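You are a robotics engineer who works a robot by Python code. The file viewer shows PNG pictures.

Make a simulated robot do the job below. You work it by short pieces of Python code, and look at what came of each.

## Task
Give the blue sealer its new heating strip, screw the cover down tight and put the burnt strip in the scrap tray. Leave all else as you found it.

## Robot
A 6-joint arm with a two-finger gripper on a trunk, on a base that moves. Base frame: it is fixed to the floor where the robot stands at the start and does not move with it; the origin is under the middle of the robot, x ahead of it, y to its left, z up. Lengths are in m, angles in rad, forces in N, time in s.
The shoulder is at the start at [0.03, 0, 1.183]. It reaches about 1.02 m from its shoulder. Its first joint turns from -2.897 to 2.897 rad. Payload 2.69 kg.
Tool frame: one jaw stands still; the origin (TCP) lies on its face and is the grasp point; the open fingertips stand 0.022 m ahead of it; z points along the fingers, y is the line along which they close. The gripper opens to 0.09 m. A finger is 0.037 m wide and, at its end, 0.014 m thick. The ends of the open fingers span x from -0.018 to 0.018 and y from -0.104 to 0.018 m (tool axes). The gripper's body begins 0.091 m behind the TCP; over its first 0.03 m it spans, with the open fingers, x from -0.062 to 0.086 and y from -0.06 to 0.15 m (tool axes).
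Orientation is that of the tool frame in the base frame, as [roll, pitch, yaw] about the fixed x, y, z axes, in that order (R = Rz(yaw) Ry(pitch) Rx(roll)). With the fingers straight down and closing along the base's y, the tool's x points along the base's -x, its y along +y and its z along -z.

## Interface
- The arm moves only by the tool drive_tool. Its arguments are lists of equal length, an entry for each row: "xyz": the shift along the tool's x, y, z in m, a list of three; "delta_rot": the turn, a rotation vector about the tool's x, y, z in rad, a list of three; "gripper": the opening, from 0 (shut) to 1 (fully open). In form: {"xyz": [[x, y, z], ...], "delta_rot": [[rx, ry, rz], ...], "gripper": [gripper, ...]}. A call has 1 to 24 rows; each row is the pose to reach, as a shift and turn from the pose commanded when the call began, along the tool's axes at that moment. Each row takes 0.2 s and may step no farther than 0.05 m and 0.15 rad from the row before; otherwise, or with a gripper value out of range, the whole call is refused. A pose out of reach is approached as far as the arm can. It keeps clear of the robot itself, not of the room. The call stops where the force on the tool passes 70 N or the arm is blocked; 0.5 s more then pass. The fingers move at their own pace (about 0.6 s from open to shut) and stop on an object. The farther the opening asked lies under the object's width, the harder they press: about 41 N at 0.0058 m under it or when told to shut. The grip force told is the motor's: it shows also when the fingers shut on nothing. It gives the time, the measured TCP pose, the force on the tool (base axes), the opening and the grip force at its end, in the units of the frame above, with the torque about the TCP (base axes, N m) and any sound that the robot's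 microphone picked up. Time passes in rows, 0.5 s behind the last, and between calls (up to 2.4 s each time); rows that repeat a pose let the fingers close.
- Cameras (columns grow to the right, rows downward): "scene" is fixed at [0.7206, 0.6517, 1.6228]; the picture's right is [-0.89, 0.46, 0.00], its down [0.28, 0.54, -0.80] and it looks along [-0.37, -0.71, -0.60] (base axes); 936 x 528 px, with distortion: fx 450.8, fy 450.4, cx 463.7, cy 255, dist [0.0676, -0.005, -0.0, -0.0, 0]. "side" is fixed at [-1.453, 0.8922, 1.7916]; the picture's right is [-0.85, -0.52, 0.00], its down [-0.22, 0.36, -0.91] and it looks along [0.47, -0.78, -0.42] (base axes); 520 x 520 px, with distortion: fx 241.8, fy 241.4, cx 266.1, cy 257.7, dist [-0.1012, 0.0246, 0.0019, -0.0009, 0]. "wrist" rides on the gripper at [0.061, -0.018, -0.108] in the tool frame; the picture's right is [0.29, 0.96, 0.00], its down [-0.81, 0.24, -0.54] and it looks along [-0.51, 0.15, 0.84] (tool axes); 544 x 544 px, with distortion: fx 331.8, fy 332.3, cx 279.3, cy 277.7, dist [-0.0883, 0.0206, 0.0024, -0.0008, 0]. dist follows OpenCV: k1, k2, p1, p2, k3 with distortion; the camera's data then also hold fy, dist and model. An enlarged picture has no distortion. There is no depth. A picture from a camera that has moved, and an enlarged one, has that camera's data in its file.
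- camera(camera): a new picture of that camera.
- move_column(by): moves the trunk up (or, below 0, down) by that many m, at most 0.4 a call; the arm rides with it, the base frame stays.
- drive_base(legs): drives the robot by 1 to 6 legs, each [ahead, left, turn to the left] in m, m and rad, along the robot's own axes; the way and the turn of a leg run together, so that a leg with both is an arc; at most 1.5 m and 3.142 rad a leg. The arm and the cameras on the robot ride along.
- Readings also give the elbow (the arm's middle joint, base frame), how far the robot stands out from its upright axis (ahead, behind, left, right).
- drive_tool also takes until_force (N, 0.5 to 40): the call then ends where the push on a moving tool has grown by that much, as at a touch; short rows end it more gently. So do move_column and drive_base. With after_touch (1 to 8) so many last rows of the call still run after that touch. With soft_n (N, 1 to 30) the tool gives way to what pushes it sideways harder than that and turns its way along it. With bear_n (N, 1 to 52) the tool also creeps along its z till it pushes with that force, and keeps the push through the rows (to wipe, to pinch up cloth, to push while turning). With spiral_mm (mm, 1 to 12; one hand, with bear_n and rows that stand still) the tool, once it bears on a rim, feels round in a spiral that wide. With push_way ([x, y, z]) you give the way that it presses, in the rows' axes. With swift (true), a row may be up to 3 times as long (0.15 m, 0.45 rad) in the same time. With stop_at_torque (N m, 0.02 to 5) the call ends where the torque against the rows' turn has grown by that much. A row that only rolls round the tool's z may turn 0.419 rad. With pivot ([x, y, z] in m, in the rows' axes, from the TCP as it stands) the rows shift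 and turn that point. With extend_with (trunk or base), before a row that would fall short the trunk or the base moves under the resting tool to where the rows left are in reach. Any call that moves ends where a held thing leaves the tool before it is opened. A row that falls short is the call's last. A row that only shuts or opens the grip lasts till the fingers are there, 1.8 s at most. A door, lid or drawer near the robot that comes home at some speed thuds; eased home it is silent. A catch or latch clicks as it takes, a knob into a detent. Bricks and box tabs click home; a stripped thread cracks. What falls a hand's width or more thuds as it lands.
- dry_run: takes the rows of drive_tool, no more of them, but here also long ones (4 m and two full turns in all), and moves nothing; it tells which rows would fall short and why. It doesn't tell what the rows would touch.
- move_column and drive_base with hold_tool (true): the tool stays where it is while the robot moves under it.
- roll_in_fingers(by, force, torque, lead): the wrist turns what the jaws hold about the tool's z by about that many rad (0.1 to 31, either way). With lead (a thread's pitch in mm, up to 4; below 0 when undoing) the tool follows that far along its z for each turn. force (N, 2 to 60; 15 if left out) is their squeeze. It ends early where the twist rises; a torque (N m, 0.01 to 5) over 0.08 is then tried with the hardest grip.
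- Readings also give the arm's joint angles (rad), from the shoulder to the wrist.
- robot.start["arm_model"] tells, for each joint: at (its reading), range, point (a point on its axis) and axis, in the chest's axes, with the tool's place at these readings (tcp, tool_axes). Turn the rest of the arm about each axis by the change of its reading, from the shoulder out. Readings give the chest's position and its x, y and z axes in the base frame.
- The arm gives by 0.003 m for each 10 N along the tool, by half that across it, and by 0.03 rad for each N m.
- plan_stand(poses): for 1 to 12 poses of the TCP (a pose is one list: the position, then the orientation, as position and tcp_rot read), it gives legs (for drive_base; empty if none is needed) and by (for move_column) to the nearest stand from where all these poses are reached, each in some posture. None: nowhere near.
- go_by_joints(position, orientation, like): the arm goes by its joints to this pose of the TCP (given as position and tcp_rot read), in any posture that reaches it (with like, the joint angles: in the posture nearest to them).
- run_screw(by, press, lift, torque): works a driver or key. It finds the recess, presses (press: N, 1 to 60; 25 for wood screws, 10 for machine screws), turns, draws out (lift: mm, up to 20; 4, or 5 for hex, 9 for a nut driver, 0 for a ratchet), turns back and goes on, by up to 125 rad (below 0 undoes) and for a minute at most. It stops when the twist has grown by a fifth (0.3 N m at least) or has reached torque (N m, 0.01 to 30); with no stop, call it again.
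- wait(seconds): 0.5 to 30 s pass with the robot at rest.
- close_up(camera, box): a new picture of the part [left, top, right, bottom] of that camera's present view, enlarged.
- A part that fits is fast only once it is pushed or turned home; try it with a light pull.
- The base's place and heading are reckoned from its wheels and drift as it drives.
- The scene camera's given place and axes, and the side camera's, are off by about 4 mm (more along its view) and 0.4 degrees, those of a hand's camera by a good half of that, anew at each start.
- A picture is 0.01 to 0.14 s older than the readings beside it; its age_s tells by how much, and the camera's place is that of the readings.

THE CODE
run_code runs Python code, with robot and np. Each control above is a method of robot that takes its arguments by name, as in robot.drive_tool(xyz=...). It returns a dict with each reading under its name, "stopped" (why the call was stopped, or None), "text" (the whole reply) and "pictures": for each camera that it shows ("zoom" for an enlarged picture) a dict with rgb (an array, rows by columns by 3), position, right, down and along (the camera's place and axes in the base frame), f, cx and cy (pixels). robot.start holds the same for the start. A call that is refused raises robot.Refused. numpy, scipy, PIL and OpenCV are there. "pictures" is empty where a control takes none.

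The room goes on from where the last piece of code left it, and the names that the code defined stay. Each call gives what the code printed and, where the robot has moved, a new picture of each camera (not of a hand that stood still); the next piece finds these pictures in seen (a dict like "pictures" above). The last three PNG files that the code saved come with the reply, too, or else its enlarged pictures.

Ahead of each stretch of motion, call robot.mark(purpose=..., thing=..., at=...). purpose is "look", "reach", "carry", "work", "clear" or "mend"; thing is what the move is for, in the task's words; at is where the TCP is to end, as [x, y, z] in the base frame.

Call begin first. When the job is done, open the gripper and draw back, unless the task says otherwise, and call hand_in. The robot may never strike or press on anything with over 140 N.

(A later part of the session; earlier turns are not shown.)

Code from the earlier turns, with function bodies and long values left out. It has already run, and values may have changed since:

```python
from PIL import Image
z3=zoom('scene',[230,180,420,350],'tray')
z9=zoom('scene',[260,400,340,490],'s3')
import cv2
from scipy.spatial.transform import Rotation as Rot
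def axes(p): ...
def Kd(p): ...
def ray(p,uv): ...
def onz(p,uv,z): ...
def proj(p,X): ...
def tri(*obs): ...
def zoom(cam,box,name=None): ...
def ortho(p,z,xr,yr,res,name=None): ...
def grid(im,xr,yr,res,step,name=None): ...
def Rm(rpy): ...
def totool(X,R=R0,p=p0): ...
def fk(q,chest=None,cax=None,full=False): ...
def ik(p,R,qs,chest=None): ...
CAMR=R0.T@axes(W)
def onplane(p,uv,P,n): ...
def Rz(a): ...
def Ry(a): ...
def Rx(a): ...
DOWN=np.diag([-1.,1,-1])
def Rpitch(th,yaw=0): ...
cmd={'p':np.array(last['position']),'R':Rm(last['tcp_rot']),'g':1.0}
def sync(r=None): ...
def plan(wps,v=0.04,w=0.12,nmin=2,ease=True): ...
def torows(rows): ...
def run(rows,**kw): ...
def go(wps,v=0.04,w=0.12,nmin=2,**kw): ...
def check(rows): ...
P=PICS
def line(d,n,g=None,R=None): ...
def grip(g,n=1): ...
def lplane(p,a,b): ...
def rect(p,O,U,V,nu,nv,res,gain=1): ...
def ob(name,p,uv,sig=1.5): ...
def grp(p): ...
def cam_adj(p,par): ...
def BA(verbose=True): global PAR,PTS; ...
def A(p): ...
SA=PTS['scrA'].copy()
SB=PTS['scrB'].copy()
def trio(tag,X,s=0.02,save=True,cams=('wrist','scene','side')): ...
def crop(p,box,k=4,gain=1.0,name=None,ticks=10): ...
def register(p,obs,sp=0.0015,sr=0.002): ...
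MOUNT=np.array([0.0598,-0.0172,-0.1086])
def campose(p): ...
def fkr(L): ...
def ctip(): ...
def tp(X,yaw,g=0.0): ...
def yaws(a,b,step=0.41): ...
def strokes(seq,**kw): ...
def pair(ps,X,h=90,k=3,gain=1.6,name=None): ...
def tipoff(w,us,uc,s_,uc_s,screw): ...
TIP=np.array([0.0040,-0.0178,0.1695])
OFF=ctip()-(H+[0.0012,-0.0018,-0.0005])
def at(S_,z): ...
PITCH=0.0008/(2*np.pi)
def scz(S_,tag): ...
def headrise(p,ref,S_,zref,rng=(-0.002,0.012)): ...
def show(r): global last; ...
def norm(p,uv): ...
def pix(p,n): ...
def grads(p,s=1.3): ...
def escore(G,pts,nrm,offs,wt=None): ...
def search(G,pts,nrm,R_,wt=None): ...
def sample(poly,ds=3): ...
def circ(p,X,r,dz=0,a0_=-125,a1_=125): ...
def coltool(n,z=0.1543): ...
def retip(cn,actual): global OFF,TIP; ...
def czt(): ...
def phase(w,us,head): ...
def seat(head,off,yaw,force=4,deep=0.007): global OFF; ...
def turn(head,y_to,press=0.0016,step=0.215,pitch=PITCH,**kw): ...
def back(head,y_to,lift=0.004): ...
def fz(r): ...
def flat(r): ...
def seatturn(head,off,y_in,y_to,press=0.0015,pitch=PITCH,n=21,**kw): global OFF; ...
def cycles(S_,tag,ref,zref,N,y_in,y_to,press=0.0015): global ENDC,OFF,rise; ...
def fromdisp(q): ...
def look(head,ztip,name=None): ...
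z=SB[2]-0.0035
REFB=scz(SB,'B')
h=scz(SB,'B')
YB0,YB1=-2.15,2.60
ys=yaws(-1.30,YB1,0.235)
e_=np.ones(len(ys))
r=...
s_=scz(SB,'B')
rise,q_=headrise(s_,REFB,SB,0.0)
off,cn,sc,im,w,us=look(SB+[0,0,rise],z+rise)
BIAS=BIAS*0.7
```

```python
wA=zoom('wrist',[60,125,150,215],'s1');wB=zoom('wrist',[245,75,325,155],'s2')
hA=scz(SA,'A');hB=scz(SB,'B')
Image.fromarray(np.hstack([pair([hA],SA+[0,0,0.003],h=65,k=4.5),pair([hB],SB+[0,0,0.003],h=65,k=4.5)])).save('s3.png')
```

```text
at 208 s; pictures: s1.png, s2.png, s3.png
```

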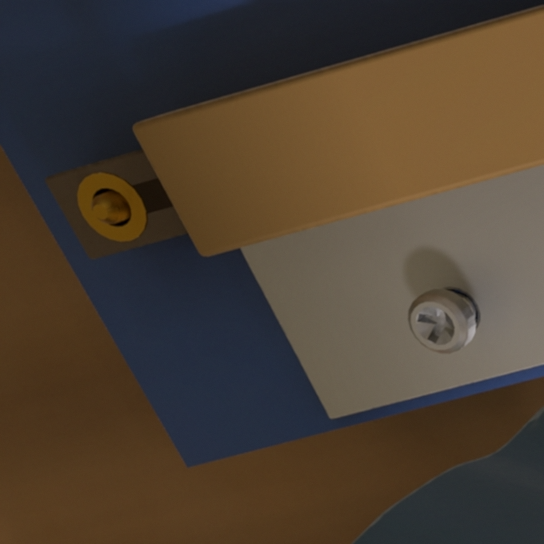

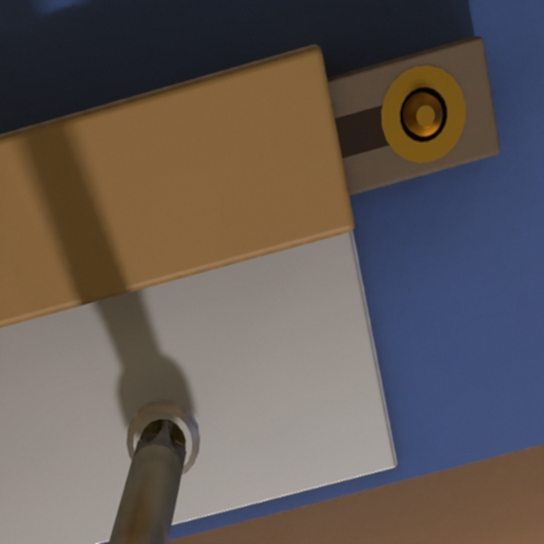

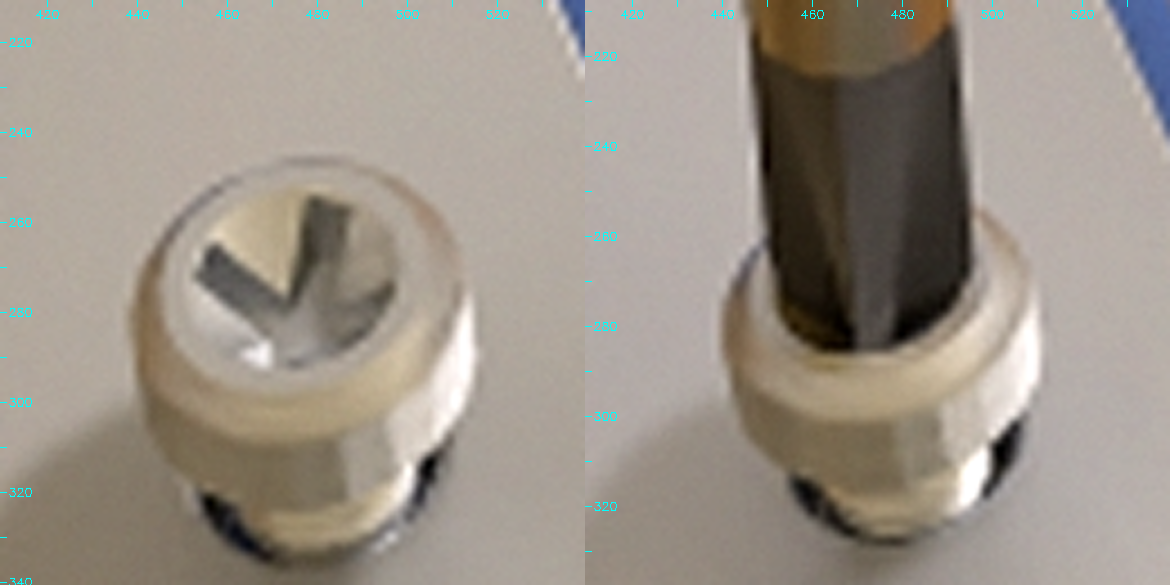

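```python
register(wA,[(wA,(111.5,207),PTS['eyeA']),(wA,(329,419),PTS['plA']),(wA,(187,466),PTS['deckA']),(wB,(424,114),PTS['eyeB']),(wB,(397,468),PTS['plB'])])
X,e=tri((A(wA),(434,325)),(A(hA),(475,272.3)));print('A',(X-SA)*1e3,e)
X,e=tri((A(wB),(162.5,442.5)),(A(hB),(474.3,269)));print('B',(X-SB)*1e3,e)
print(proj(A(hB),SB),proj(A(hA),SA))
# screw picture on the card, for its length
cz=zoom('scene',[262,392,284,420]);
n_=np.cross([0,1,0],[0.155,0,0.262]);n_/=np.linalg.norm(n_)
c_=onplane(A(P['w2c']),(544-525/1.5,544-340/1.5),[0.735,0.2,0.803],n_)
up=np.array([0.155,0,0.262]);up/=np.linalg.norm(up)
Image.fromarray(np.hstack([rect(A(P['w2c']),c_,[0,-1,0],-up,450,450,0.0001,1.3),rect(A(z9),c_,[0,-1,0],-up,450,450,0.0001,1.3)])).save('s1.png')
```

```text
reg [ 0.6925 -0.7385 -0.1507  0.8819 -0.3663  2.3367] [ 0.2 -0.2  1.2 -0.4 -1.2  1.4 -0.1  0.6 -0.  -1.4]
A [0.0556 0.0457 4.016 ] [3.642762172724459e-05, 3.642762172732053e-05]
B [ 0.1401 -0.0681  3.8093] [0.0001494206712226592, 0.0001494206712225683]
[[477.8831 288.0357]] [[478.2099 291.5867]]
at 208 s; pictures: s1.png
```

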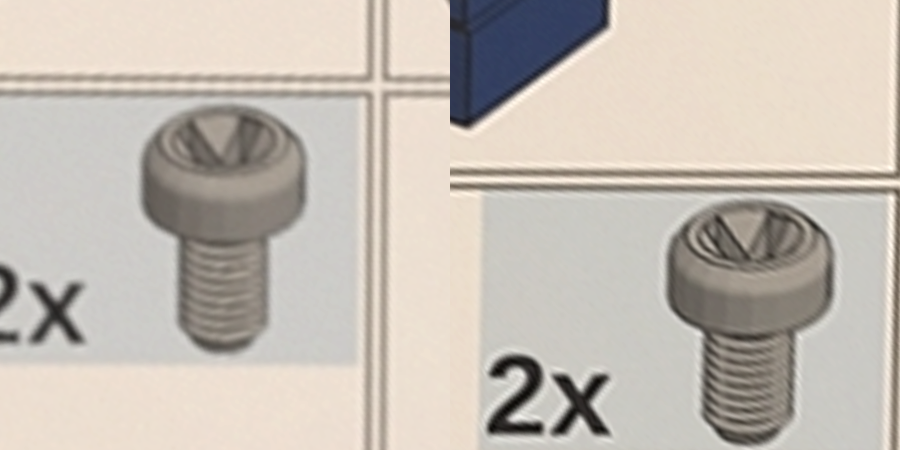

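```python
rise=0.00375;BIAS=np.array([0.0011,0.0005,0])
cycles(SB,'B',hB,0.00375,1,YB0,YB1)
hB2=P['lastB'];wB2=zoom('wrist',[245,75,325,155],'s3')
pair([hB,hB2],SB+[0,0,0.003],h=65,k=4.5,name='s2');
```

```text
t 211.9 pos [0.6051, -0.0206, 1.0427] rot [3.138, 0.0, 1.001] F [1.4, -0.3, -0.8] T [-0.03, 0.0, 0.0] w 0.0315 g 40.7
  hover off [-0.561  -0.6166] (np.float64(0.79), np.float64(0.59)) [ 13.9595 -12.8413]
t 217.2 pos [0.5837, -0.0035, 1.035] rot [-3.141, 0.004, -0.539] F [-0.6, -0.7, 3.9] T [-0.01, 0.01, 0.03] w 0.0315 g 41.4
  rise 4.35 0.92 end off [-0.0718  0.1788] [ 14.3384 -12.7474] Fz 4.9 Flat [-0.6227 -0.2039]
at 217 s; pictures: scene, wrist, side, s1.png, s3.png, s2.png
```

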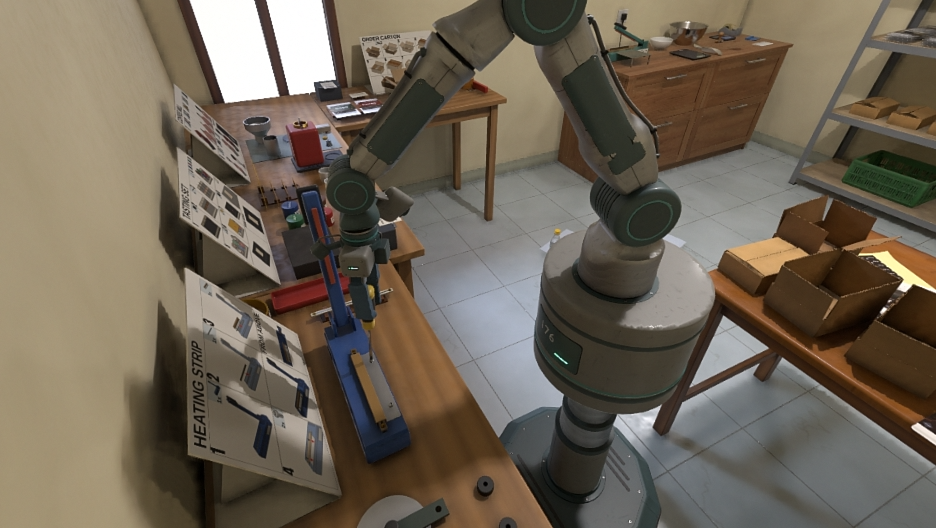

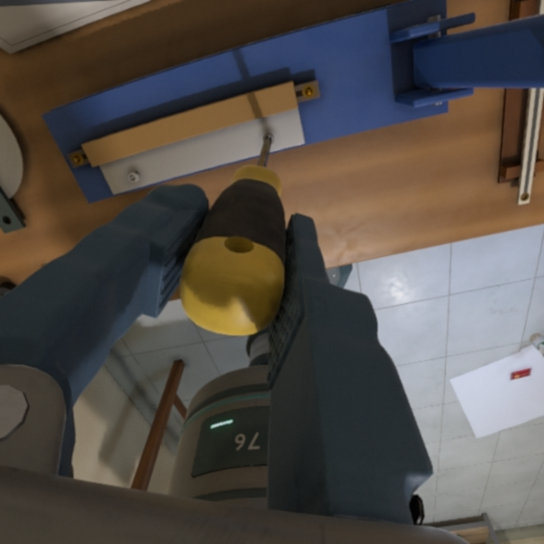

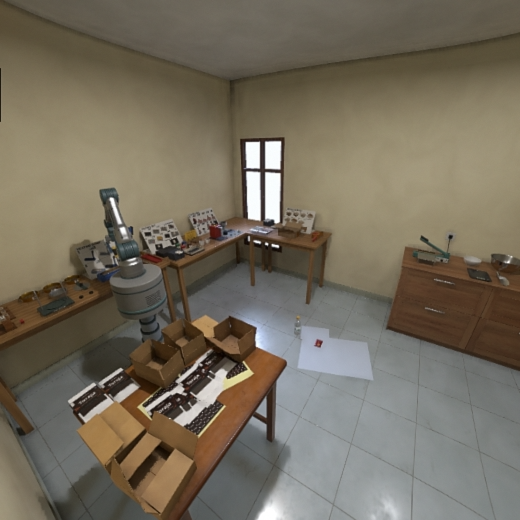

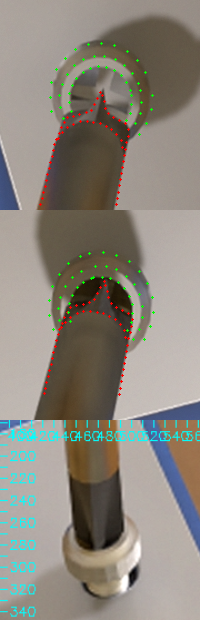

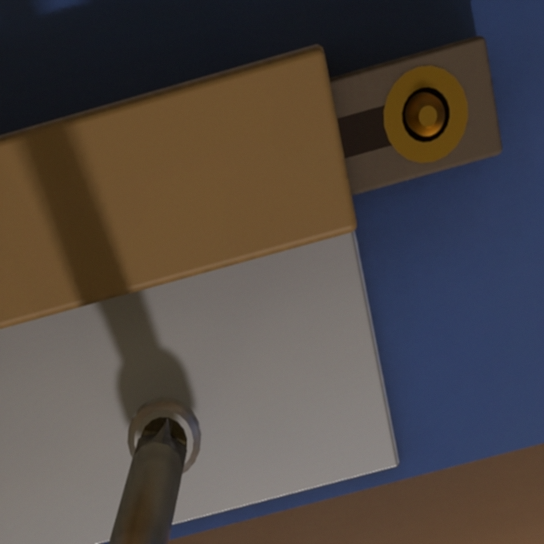

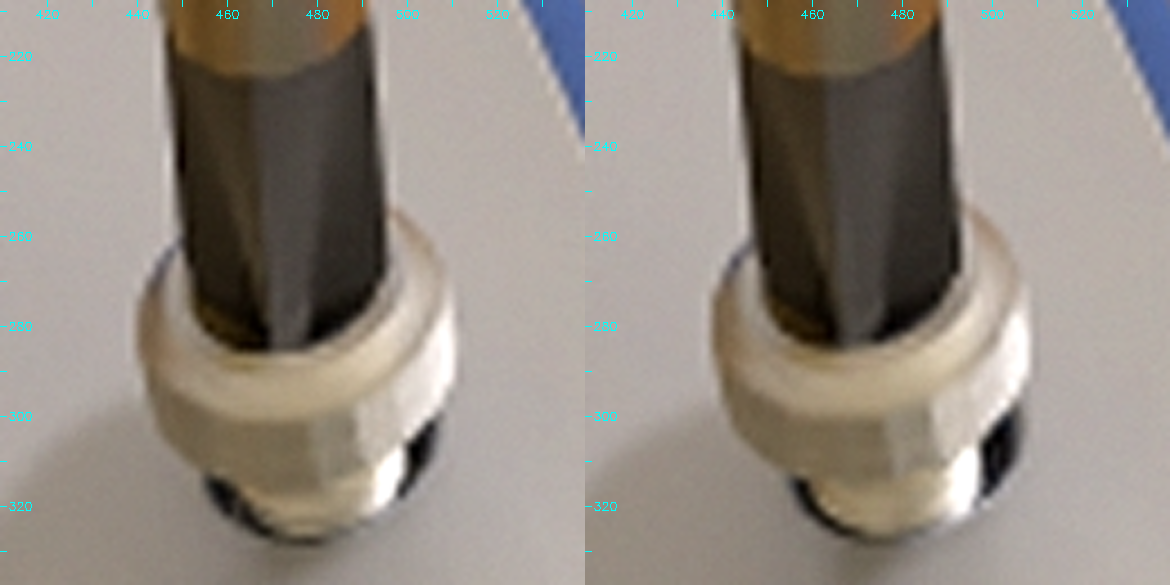

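```python
robot.mark(purpose='carry',thing='screwdriver',at=[0.442,0.7195,0.8205])
c0=cmd['p'].copy()
RE=Rpitch(0.3,-0.008)
rows=[(c0+[0,0,0.004],cmd['R'],0.0),(c0+[0,0,0.012],cmd['R'],0.0)]
keep=dict(cmd);cmd['p']=c0+[0,0,0.012]
rows+=plan([(c0+[0,0.003,0.04],Rz(2.5)@DOWN,None),([0.55,0.12,1.10],Rz(1.4)@DOWN,None),([0.47,0.33,1.10],Rz(0.4)@Rpitch(87),None),([0.38,0.56,1.07],Rpitch(65),None),([0.37,0.70,0.98],Rpitch(33),None),([0.425,0.72,0.865],Rpitch(3),None),([0.442,0.7195,0.826],RE,None)],v=0.047,w=0.142)
cmd.update(keep)
print(len(rows));check(rows)
tips=np.array([p+R@TIP for p,R,g in rows]);print(tips[::2])
r=run(rows)
```

```text
33
0 [ 0.5825 -0.0025  1.0374] [ 0.2883  0.4765  0.      1.9279 -0.      0.7374 -2.8884] True 0.0
3 [0.582  0.0059 1.0792] [ 0.2725  0.4059  0.      1.9059 -0.      0.8299 -2.6657] True 0.0
6 [0.573  0.0431 1.0941] [ 0.203   0.3489  0.      1.9486 -0.      0.8441 -2.1786] True 0.0
9 [0.5568 0.0975 1.0996] [ 0.0936  0.2919  0.      2.0184 -0.      0.8314 -1.6516] True 0.0
12 [0.5353 0.163  1.1   ] [-0.0473  0.2395  0.      2.095   0.0131  0.7967 -1.1025] True 0.0
15 [0.501  0.2513 1.1   ] [-0.2646  0.1872  0.      2.1697  0.0156  0.7502 -0.4702] True 0.0
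18 [0.4579 0.3587 1.0992] [-0.5678  0.1645  0.      2.2078 -0.0528  0.6684  0.2633] True 0.0
21 [0.4012 0.484  1.0851] [-0.9771  0.2347  0.      2.1933 -0.4605  0.5656  1.2144] True 0.0
24 [0.3753 0.6119 1.051 ] [-1.2855  0.5078  0.      1.9778 -0.9736  0.7253  2.0605] True 0.0
27 [0.3702 0.7016 0.9753] [-1.4529  0.9033  0.      1.7119 -1.3655  1.0439  2.5262] True 0.0
30 [0.4146 0.7194 0.8856] [-1.4374  1.3179  0.      1.4252 -1.642   1.3964  2.7403] True 0.0
32 [0.442  0.7195 0.826 ] [-1.3953  1.5418  0.      1.1955 -1.7231  1.5003  2.7422] True 0.0
[[0.6025 0.002  0.8679]
 [0.6028 0.0025 0.8983]
 [0.6006 0.0131 0.9159]
 [0.592  0.0351 0.9246]
 [0.5787 0.0652 0.9291]
 [0.5626 0.1005 0.9305]
 [0.5437 0.1453 0.9304]
 [0.5186 0.2021 0.9302]
 [0.4898 0.2678 0.9301]
 [0.4662 0.3449 0.9292]
 [0.4485 0.4301 0.9235]
 [0.4363 0.5141 0.9144]
 [0.46   0.5977 0.9035]
 [0.4918 0.671  0.8826]
 [0.528  0.6956 0.8666]
 [0.5806 0.7052 0.8484]
 [0.6113 0.7039 0.8103]]
t 221.1 pos [0.4887, 0.2853, 1.0996] rot [-3.14, 0.043, -2.553] F [-0.1, -0.3, -1.1] T [0.03, 0.05, 0.02] w 0.0315 g 40.8
t 225.6 pos [0.4443, 0.7175, 0.826] rot [3.14, 1.568, 3.138] F [0.1, -0.2, -1.1] T [0.02, 0.09, 0.0] w 0.0315 g 41.1
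  err mm [ 2.3 -2.   0. ] mrad [-0.0077 -2.4397  6.    ]
at 226 s; pictures: scene, wrist, side
```

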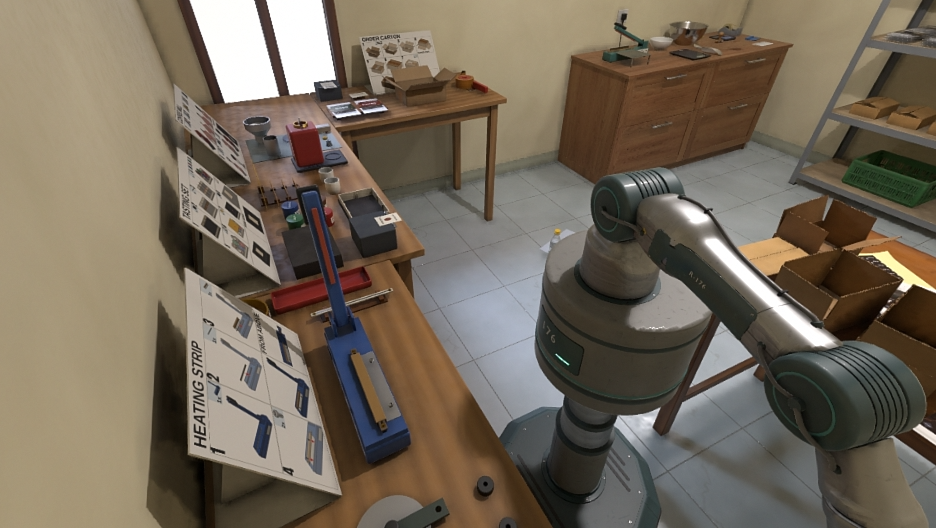

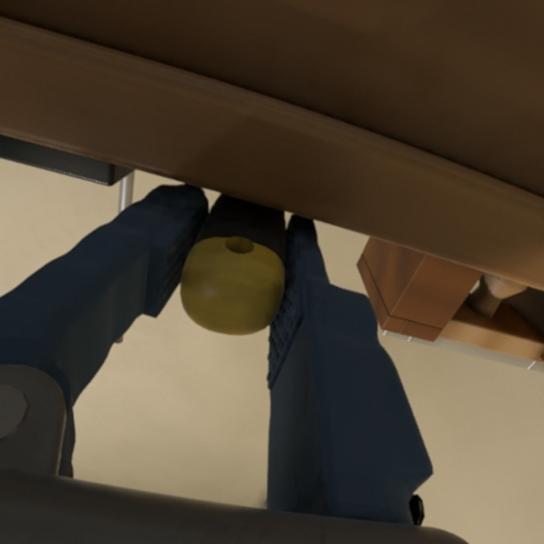

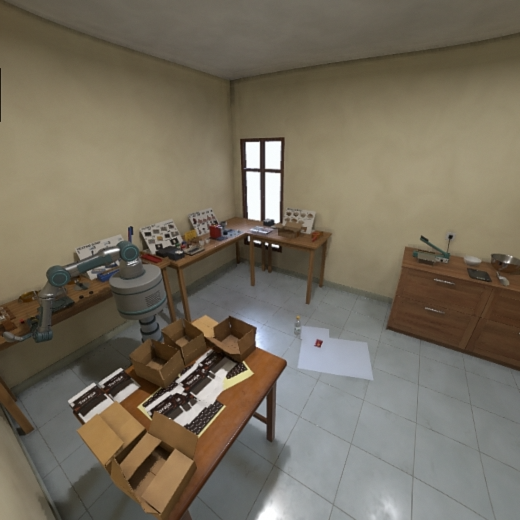

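```python
c0=cmd['p'].copy();Rk=cmd['R'].copy()
r=run(line([0,0,-0.009],5),until_force=2)
if r['stopped']: cmd['R']=Rk;cmd['p'][:2]=c0[:2]
EDGE2=(np.array(r['position']),Rm(r['tcp_rot']))
robot.mark(purpose='clear',thing='screwdriver',at=(cmd['p']+[-0.02,0.004,0.05]).tolist())
r=run([(cmd['p'],cmd['R'],0.42),(cmd['p']+[0,0.002,0.001],cmd['R'],0.5),(cmd['p']+[0,0.005,0.003],cmd['R'],0.54)])
P['sd12']=zoom('side',[10,295,65,350],'s2')
P['w12a']=zoom('wrist',[130,160,310,340]);Image.fromarray(np.clip(P['w12a']['rgb'].astype(float)*1.8,0,255).astype('u1')).save('s1.png')
```

```text
t 227.2 pos [0.4438, 0.7185, 0.8206] rot [-3.092, 1.569, -3.101] F [0.3, 0.8, 1.0] T [0.0, -0.01, 0.03] w 0.0315 g 41.0
  >> ["stopped in row 5: the force on the tool changed by as much as was asked; the commanded pose now lies on the row's line, as far along as the tool got"]
t 228.3 pos [0.4425, 0.7231, 0.8225] rot [-2.446, 1.567, -2.455] F [0.8, 0.0, 0.2] T [0.02, 0.03, 0.01] w 0.0482 g 0.0
  err mm [ 0.5 -1.4 -1.1] mrad [-2.4525 -2.3009 -0.9936]
at 228 s; pictures: scene, wrist, side, s2.png, s1.png
```

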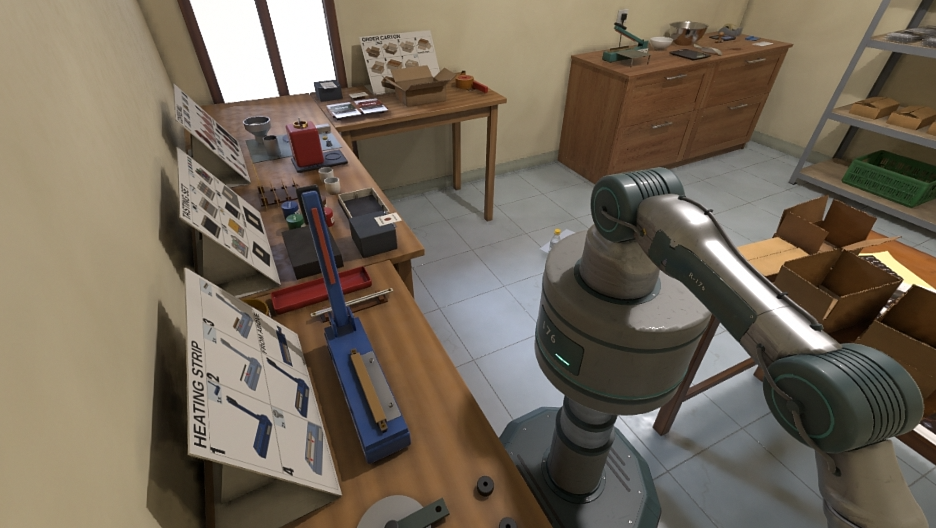

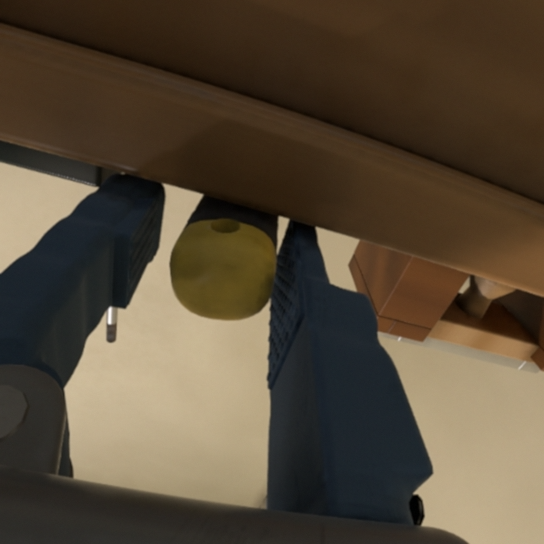

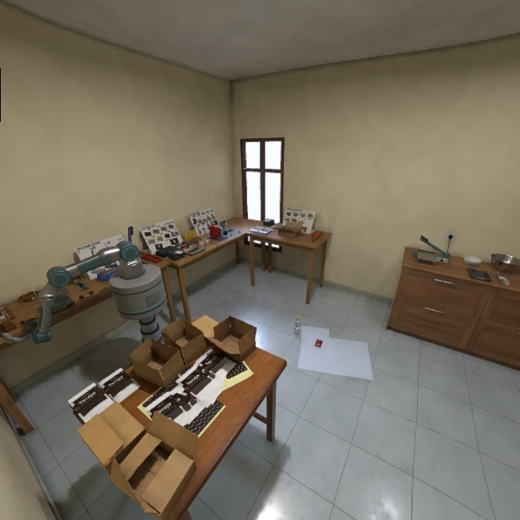

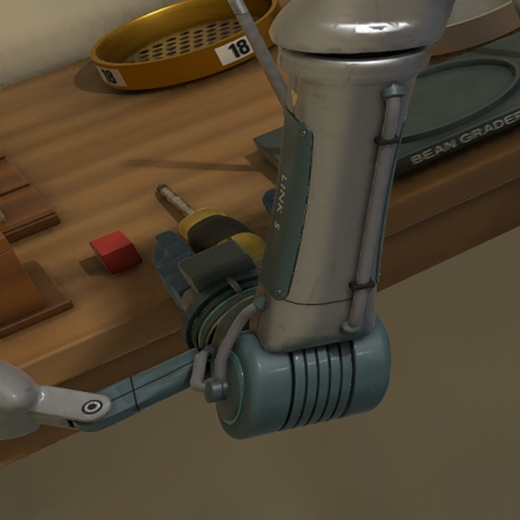

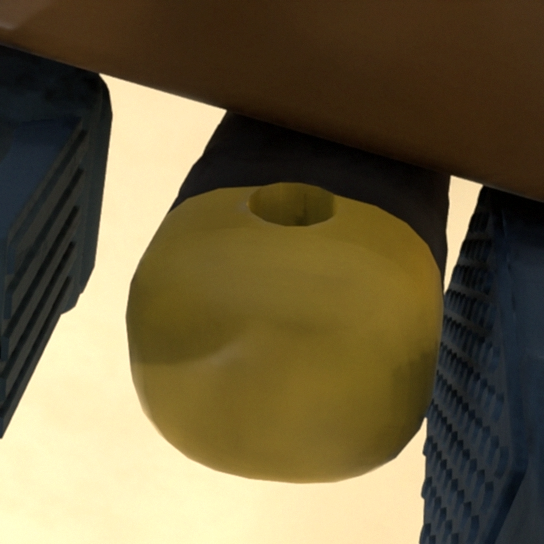

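```python
YS=np.arctan2(PTS['pinA'][1]-PTS['pinB'][1],PTS['pinA'][0]-PTS['pinB'][0]);print(YS)
RC=Rz(YS)@DOWN
c0=cmd['p'].copy()
rows=plan([(c0+[-0.025,0,0.035],Rpitch(3),None),([0.385,0.70,0.96],Rpitch(32),0.5),([0.385,0.56,1.03],Rpitch(63),0.45),([0.48,0.32,1.03],Rz(0.45)@Rpitch(87),0.4),([0.60,0.10,0.97],Rz(1.35)@DOWN,0.35),([0.619,0.0605,0.91],RC,0.34)],v=0.047,w=0.142)
print(len(rows));check(rows)
robot.mark(purpose='reach',thing='cover',at=[0.621,0.0605,0.885])
r=run(rows)
```

```text
1.565543246340385
23
0 [0.4276 0.7245 0.8419] [-1.4174  1.4816  0.      1.2674 -1.6981  1.487   2.7521] True 0.0
3 [0.3881 0.7107 0.9356] [-1.4468  1.0473  0.      1.6428 -1.4889  1.1451  2.646 ] True 0.0
6 [0.385  0.6406 1.0071] [-1.3219  0.6561  0.      1.9249 -1.1947  0.7708  2.3089] True 0.0
9 [0.3933 0.5082 1.03  ] [-1.0495  0.3634  0.      2.2206 -0.7683  0.461   1.6255] True 0.0
12 [0.4496 0.3803 1.03  ] [-0.6285  0.2873  0.      2.2925 -0.1596  0.4169  0.436 ] True 0.0
15 [0.5098 0.2611 1.026 ] [-0.2694  0.3436  0.      2.202   0.0217  0.5576 -0.4176] True 0.0
18 [0.5696 0.1558 0.998 ] [-0.0174  0.4844  0.      2.0602  0.0193  0.5858 -1.0895] True 0.0
21 [0.6141 0.071  0.9302] [ 0.1431  0.6995  0.      1.8967  0.      0.5455 -1.6475] True 0.0
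22 [0.619  0.0605 0.91  ] [ 0.1615  0.7491  0.      1.8714  0.      0.5212 -1.7271] True 0.0
every row is in reach
t 234.4 pos [0.6205, 0.0605, 0.9112] rot [3.139, -0.001, -1.578] F [-0.8, -0.1, 0.3] T [0.0, 0.0, 0.0] w 0.0326 g 0.0
  err mm [1.5 0.  1.2] mrad [-0.9838  2.5988 -1.9519]
at 234 s; pictures: scene, wrist, side
```

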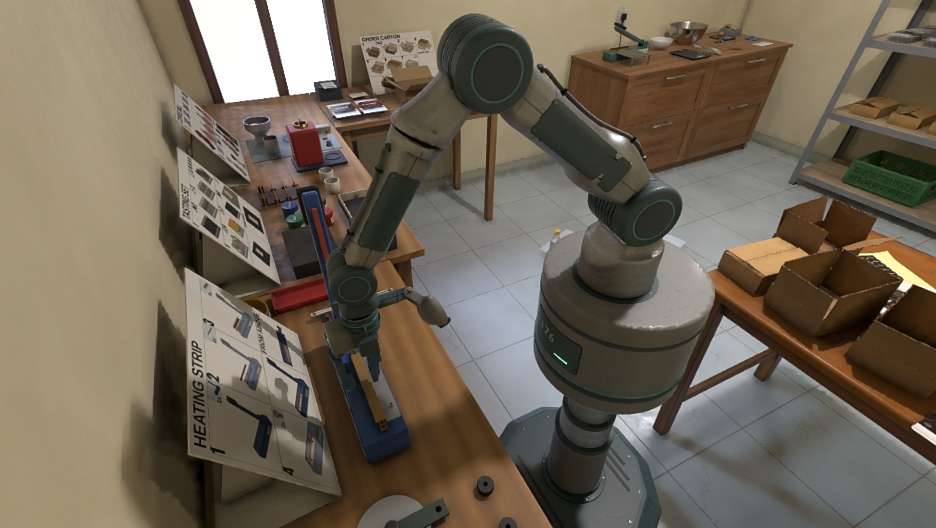

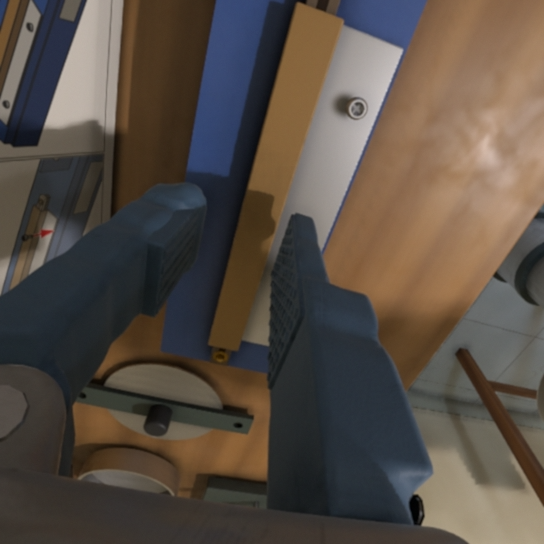

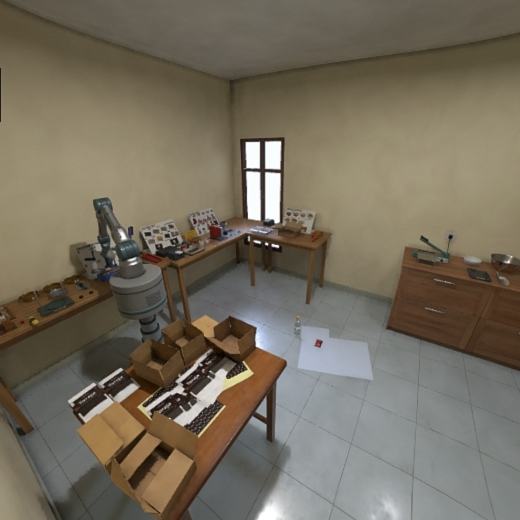

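```python
P['w13']=seen['wrist']
P['w13a']=zoom('wrist',[280,0,410,130],'s1');P['w13b']=zoom('wrist',[155,300,275,420],'s2');P['sc13']=zoom('scene',[335,345,410,420],'s3')
```

```text
at 234 s; pictures: s1.png, s2.png, s3.png
```

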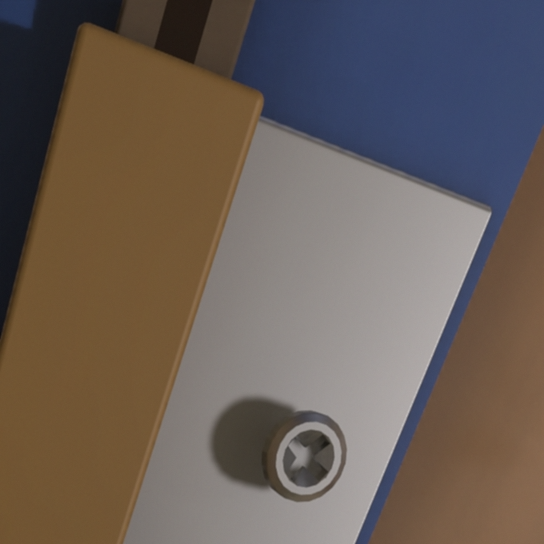

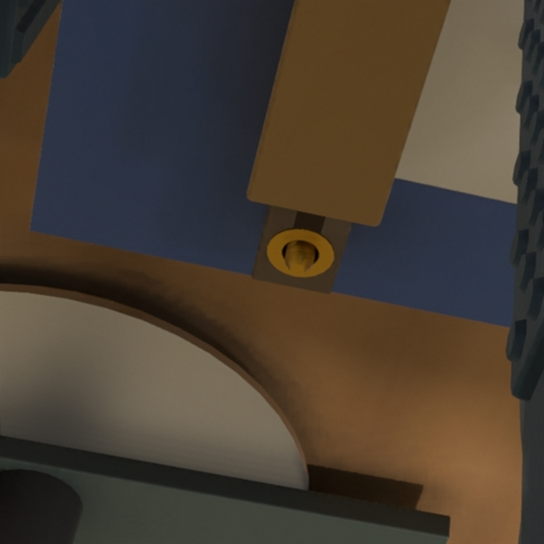

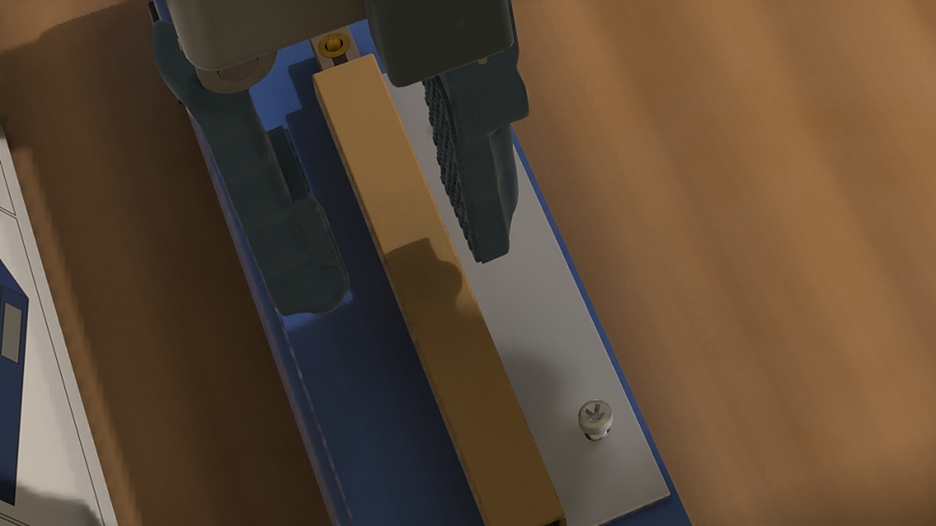

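```python
for n,p,uv in [('plB',P['w13a'],(491,212)),('chB_near',P['w13a'],(262,94)),('chB_far',P['w13a'],(81,22)),('eyeA',P['w13b'],(300.5,253)),('chA_far',P['w13b'],(247,199)),('chA_near',P['w13b'],(380,226))]: ob(n,p,uv,2)
ob('padcorner13',P['sc13'],(477,262),3);ob('padcorner13',P['w13'],(271,279),1)
ob('scrAup',P['sc13'],(595,411));ob('scrAup',wA,(434,325))
for n,p,uv in [('eyeA',wA,(111.5,207)),('plA',wA,(329,419)),('deckA',wA,(187,466)),('eyeB',wB,(424,114)),('plB',wB,(397,468)),('pinB',wB,(426,115)),('pinA',wA,(99,211))]: ob(n,p,uv)
for n,p,uv in [('eyeB',P['w11b'],(341.5,151)),('plB',P['w11b'],(317,463)),('newN',P['w11a'],(369.5,380)),('newN',z3,(662,340))]: ob(n,p,uv)
BA()
def truepose(p):
    d=PAR.get(grp(p),np.zeros(6));R=Rot.from_rotvec(d[3:]).as_matrix()@axes(p)@CAMR.T
    return np.array(p['position'])+d[:3]-R@MOUNT,R
pt,Rt=truepose(P['w13']);print(pt,Rot.from_matrix(Rt@RC.T).as_rotvec(),totool(PTS['padcorner13'],Rt,pt))
for uv in [(294,213),(271,279),(270,388),(302,315)]: print(uv,totool(onplane(A(P['w13']),uv,pt+Rt@[0,0,0.022],Rt[:,2]),Rt,pt),totool(onplane(A(P['w13']),uv,pt,Rt[:,1]),Rt,pt))
```

```text
scene [-1.6491 -0.1909 -3.4732 -2.7254 -0.363   2.164 ]
side [-2.4701  2.5346  1.359  -2.1324 -4.0984  1.1725]
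mount [ 0.0512  0.0998 -3.8124  1.0515  1.2923  1.316 ]
(np.float64(0.391), np.float64(0.72), np.float64(1.0677)) [-0.2478 -0.3058 -0.5066 -0.3428  0.7338  0.0108]
(np.float64(0.4594), np.float64(0.2026), np.float64(1.1572)) [ 0.8094 -0.0611  0.1933  0.1599 -0.7254 -0.1372]
(np.float64(0.5115), np.float64(0.7006), np.float64(0.9405)) [ 0.1782  0.2816  0.4569  0.2627 -0.2029 -0.0124]
(np.float64(0.55), np.float64(0.1192), np.float64(1.1732)) [-0.5093 -0.036  -0.0866 -0.0072  0.4329 -0.6313]
(np.float64(0.6402), np.float64(-0.0004), np.float64(1.0192)) [-0.1799  0.101  -0.0162  0.0552  0.1109 -0.4083]
(np.float64(0.6435), np.float64(-0.0195), np.float64(1.1437)) [ 0.3093 -0.2596 -0.1894 -0.0708 -0.3258  1.5643]
(np.float64(0.6462), np.float64(-0.022), np.float64(1.141)) [-0.1221  0.235   0.1632  0.0635  0.2576 -0.1419]
barhole [0.5934 0.3113 0.8152]
chA_far [0.6417 0.1485 0.8717]
chA_near [0.623  0.1487 0.8717]
chB_far [ 0.6407 -0.0276  0.8718]
chB_near [ 0.6222 -0.0275  0.8716]
cube1 [0.5084 0.76   0.8235]
deckA [0.5927 0.1769 0.8593]
eyeA [0.6325 0.1587 0.8699]
eyeB [ 0.6314 -0.0376  0.8699]
knob1 [0.5031 0.3116 0.8153]
knob2 [0.5036 0.3869 0.8153]
newN [ 0.4834 -0.2419  0.8237]
padcorner13 [0.6208 0.0778 0.8933]
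pinA [0.6326 0.1588 0.8729]
pinB [ 0.6314 -0.0376  0.8729]
plA [0.5945 0.1487 0.8614]
plB [ 0.5935 -0.027   0.8615]
scrA [0.6052 0.1209 0.8655]
scrAup [0.6052 0.121  0.8694]
scrB [0.6046 0.0007 0.8655]
sdtip0 [0.7493 0.7124 0.8067]
standb [0.5732 0.788  0.8041]
tipcollar10 [0.605  0.1182 0.9098]
big [('chA_near', (269, 313), [-2.3, -0.1])]
[0.6231 0.0597 0.9106] [ 0.0006  0.0011 -0.0011] [-0.0181  0.0024  0.0173]
(294, 213) [0.0139 0.0035 0.022 ] [ 0.0217  0.     -0.0001]
(271, 279) [-0.021   0.0032  0.022 ] [-0.0082 -0.      0.0013]
(270, 388) [-0.0968  0.0242  0.022 ] [-0.0053  0.     -0.0553]
(302, 315) [-0.0375  0.0245  0.022 ] [ 0.0201 -0.     -0.0557]
at 234 s; pictures: none, as the robot has not moved
```

```python
c0=cmd['p'].copy()
rows=[(c0+[-0.0015,0.0005,-0.006],RC,0.33),(c0+[-0.0018,0.001,-0.014],RC,0.31),(c0+[-0.0018,0.001,-0.021],RC,0.30),(c0+[-0.0015,0.001,-0.026],RC,0.30)]
r=run(rows,until_force=4)
if not r['stopped']:
    r=run([(c0+[-0.0006,0.001,-0.026],RC,0.25),(c0+[-0.0006,0.001,-0.026],RC,0.12),(c0+[-0.0006,0.001,-0.026],RC,0.12)])
P['sc14']=zoom('scene',[335,345,415,435],'s1');P['w14a']=zoom('wrist',[280,0,430,150],'s2')
```

```text
t 235.9 pos [0.6203, 0.0612, 0.8827] rot [3.138, 0.0, -1.579] F [-0.8, 0.0, 0.4] T [0.01, 0.04, -0.03] w 0.0264 g 0.1
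  err mm [ 2.8 -0.3 -1.3] mrad [ 0.0242  3.5926 -2.9506]
t 237.1 pos [0.6203, 0.0604, 0.8851] rot [3.141, -0.005, -1.578] F [0.0, 0.3, -0.3] T [-0.03, -0.01, 0.06] w 0.0105 g 0.2
  >> ['mean force: [0.08, -0.3, -0.06]']
  err mm [ 1.9 -1.1  1.1] mrad [-4.9962  0.6238 -1.9521]
at 237 s; pictures: scene, wrist, side, s1.png, s2.png
```

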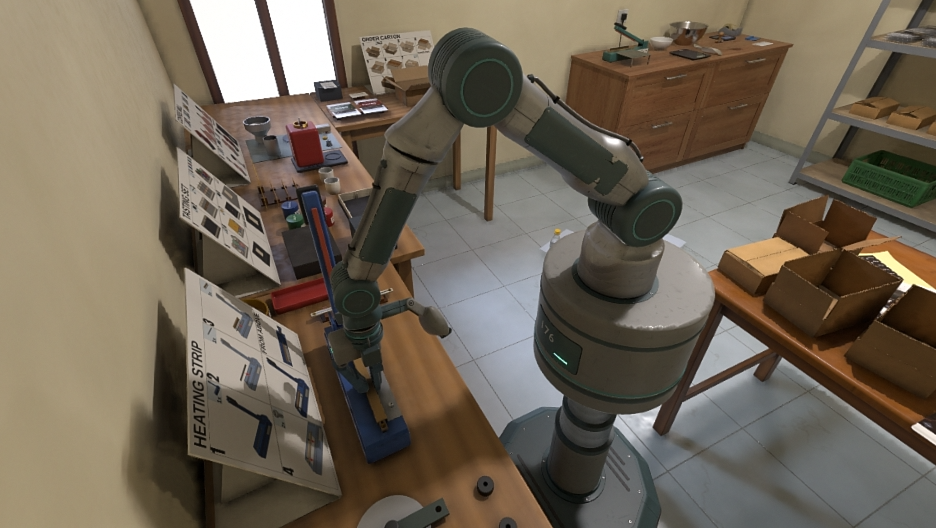

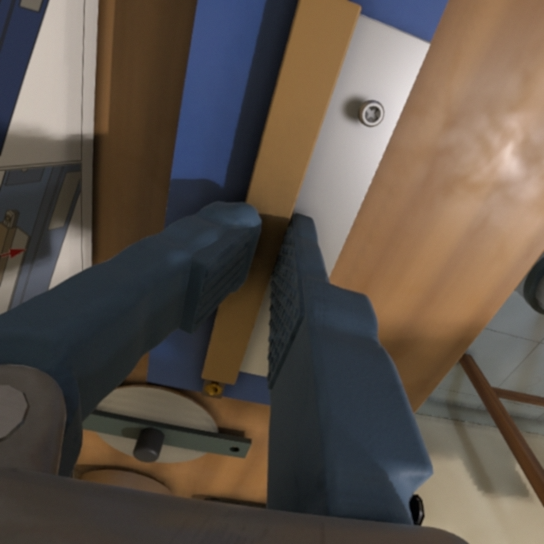

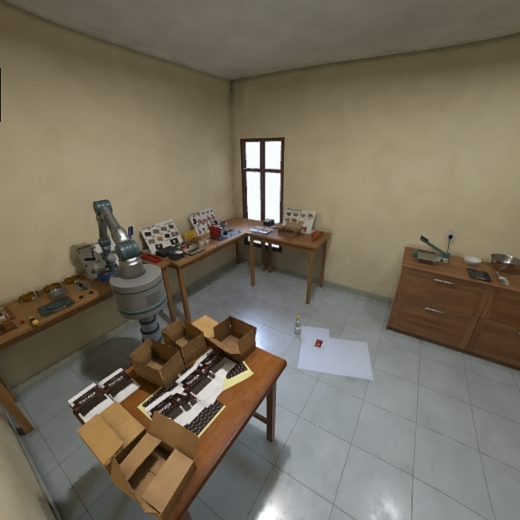

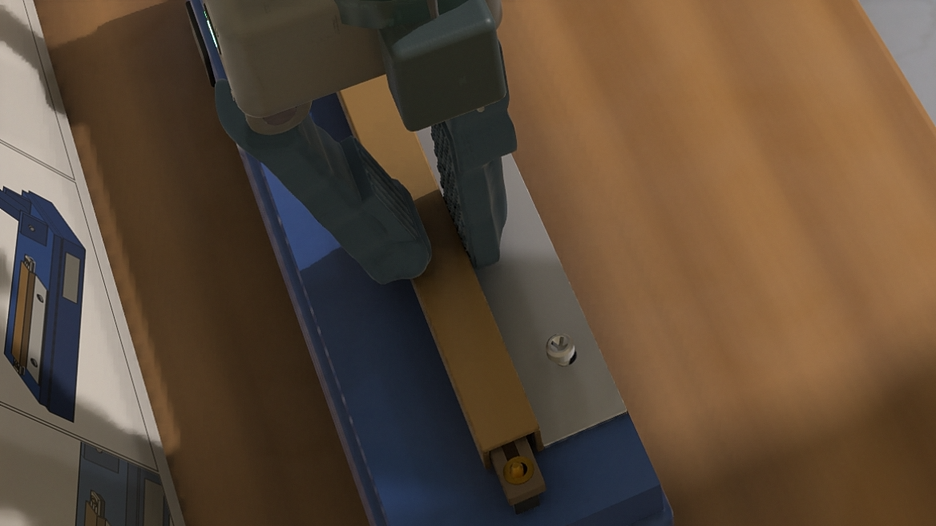

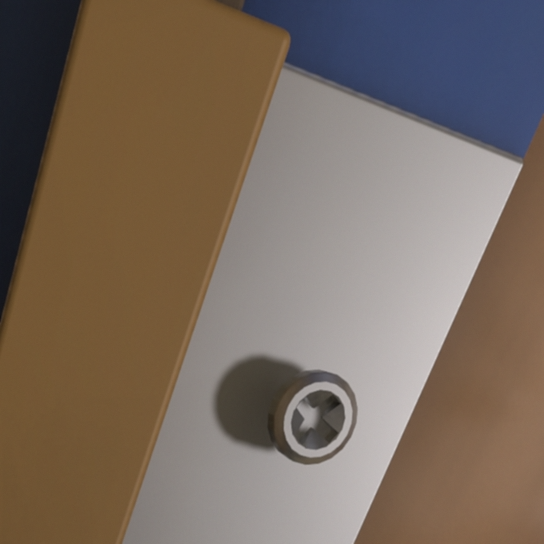

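```python
P['w14']=seen['wrist']
P['sd14']=zoom('side',[100,258,124,282],'s1')
P['w14b']=zoom('wrist',[175,185,335,345]);Image.fromarray(np.clip(P['w14b']['rgb'].astype(float)*2,0,255).astype('u1')).save('s2.png')
P['sc14b']=zoom('scene',[345,365,390,405]);Image.fromarray(np.clip(P['sc14b']['rgb'].astype(float)*2.4,0,255).astype('u1')).save('s3.png')
```

```text
at 237 s; pictures: s1.png, s2.png, s3.png
```

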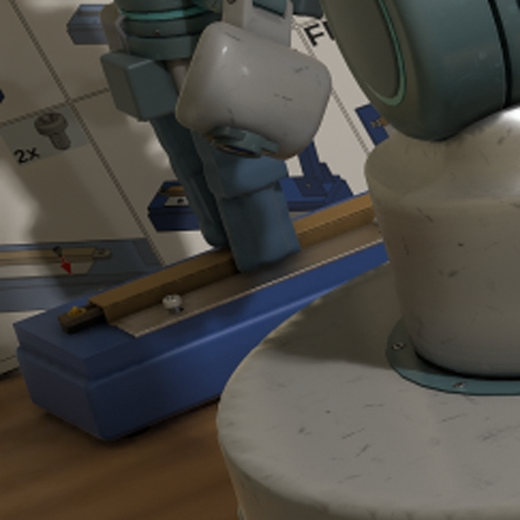

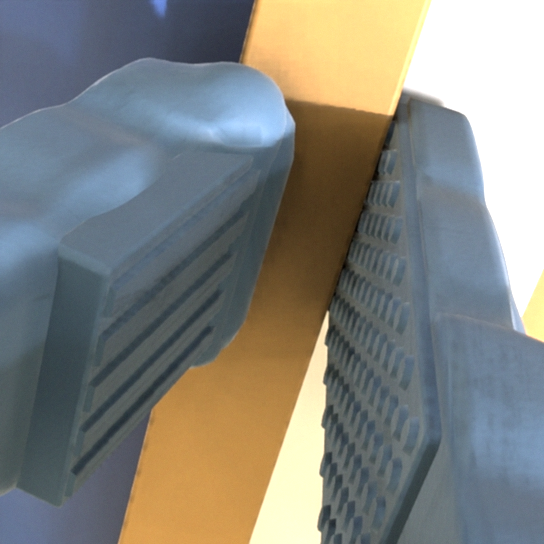

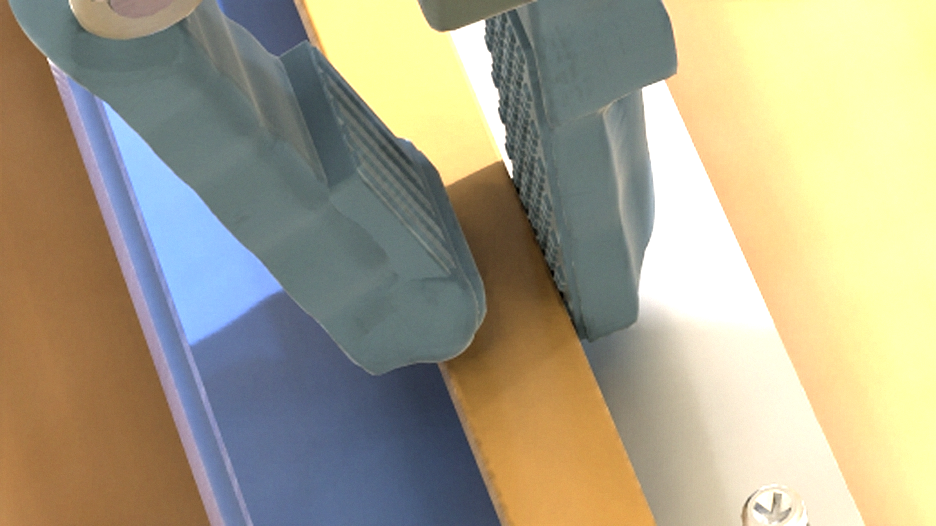

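```python
register(P['w14'],[(P['w14'],(213.5,388.5),PTS['eyeA'])]*4)
pt,Rt=truepose(P['w14']);print(pt)
for n,a_,b_ in [('pad top+',(108,272),(310,42)),('pad top-',(65,500),(357,168)),('pad bot+',(255,158),(403,140)),('pad bot-',(205,345),(452,275)),('fixed tip-',(330,312),(586,341))]:
    X,e=tri((A(P['w14b']),a_),(A(P['sc14b']),b_));print(n,X,totool(X,Rt,pt),np.round(e,4))
def prof(p,pt,Rt,x,gain=2.4):
    im=rect(A(p),pt+Rt@[x,-0.025,-0.035],Rt[:,1],Rt[:,2],450,700,0.0002,gain)
    for y in np.arange(-0.06,0.021,0.01):
        c=int(round((y+0.025)/0.0002+225));cv2.line(im,(c,0),(c,700),(0,120,120),1);cv2.putText(im,'%d'%round(y*1e3),(c+2,12),0,0.4,(255,0,0))
    for z_ in np.arange(-0.1,0.031,0.01):
        c=int(round((z_+0.035)/0.0002+350));cv2.line(im,(0,c),(450,c),(0,120,120),1);cv2.putText(im,'%d'%round(z_*1e3),(2,c-2),0,0.4,(255,0,0))
    return im
p13,R13=truepose(P['w13'])
Image.fromarray(np.hstack([prof(P['sc14'],pt,Rt,-0.0165),prof(P['w14'],pt,Rt,0.0165)])).save('s1.png')
Image.fromarray(np.hstack([prof(P['sc13'],p13,R13,-0.0165),prof(P['w13'],p13,R13,0.0165)])).save('s2.png')
pp,RR=truepose(P['w10']);p4,R4=truepose(P['w4']);p2_,R2_=truepose(P['w2'])
Image.fromarray(np.hstack([prof(P['sd10'],pp,RR,0.0165,1.8),prof(P['sd4'],p4,R4,0.0165,1.8)])).save('s3.png')
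```

```text
reg [ 1.2455 -0.6254 -0.8603 -0.3843 -0.2907 -0.345 ] [-0.1 -0.1 -0.1 -0.1 -0.1 -0.1 -0.1 -0.1]
[0.6225 0.0611 0.8843]
pad top+ [0.6458 0.0486 0.9173] [ 0.0123 -0.0234 -0.033 ] [0.0004 0.0004]
pad top- [0.646  0.074  0.9175] [-0.0131 -0.0234 -0.0331] [0. 0.]
pad bot+ [0.6357 0.0485 0.8887] [ 0.0125 -0.0133 -0.0044] [0.0004 0.0004]
pad bot- [0.636  0.0742 0.8871] [-0.0132 -0.0135 -0.0027] [0. 0.]
fixed tip- [0.6197 0.0784 0.8661] [-0.0173  0.003   0.0183] [0.0003 0.0003]
at 237 s; pictures: s1.png, s2.png, s3.png
```

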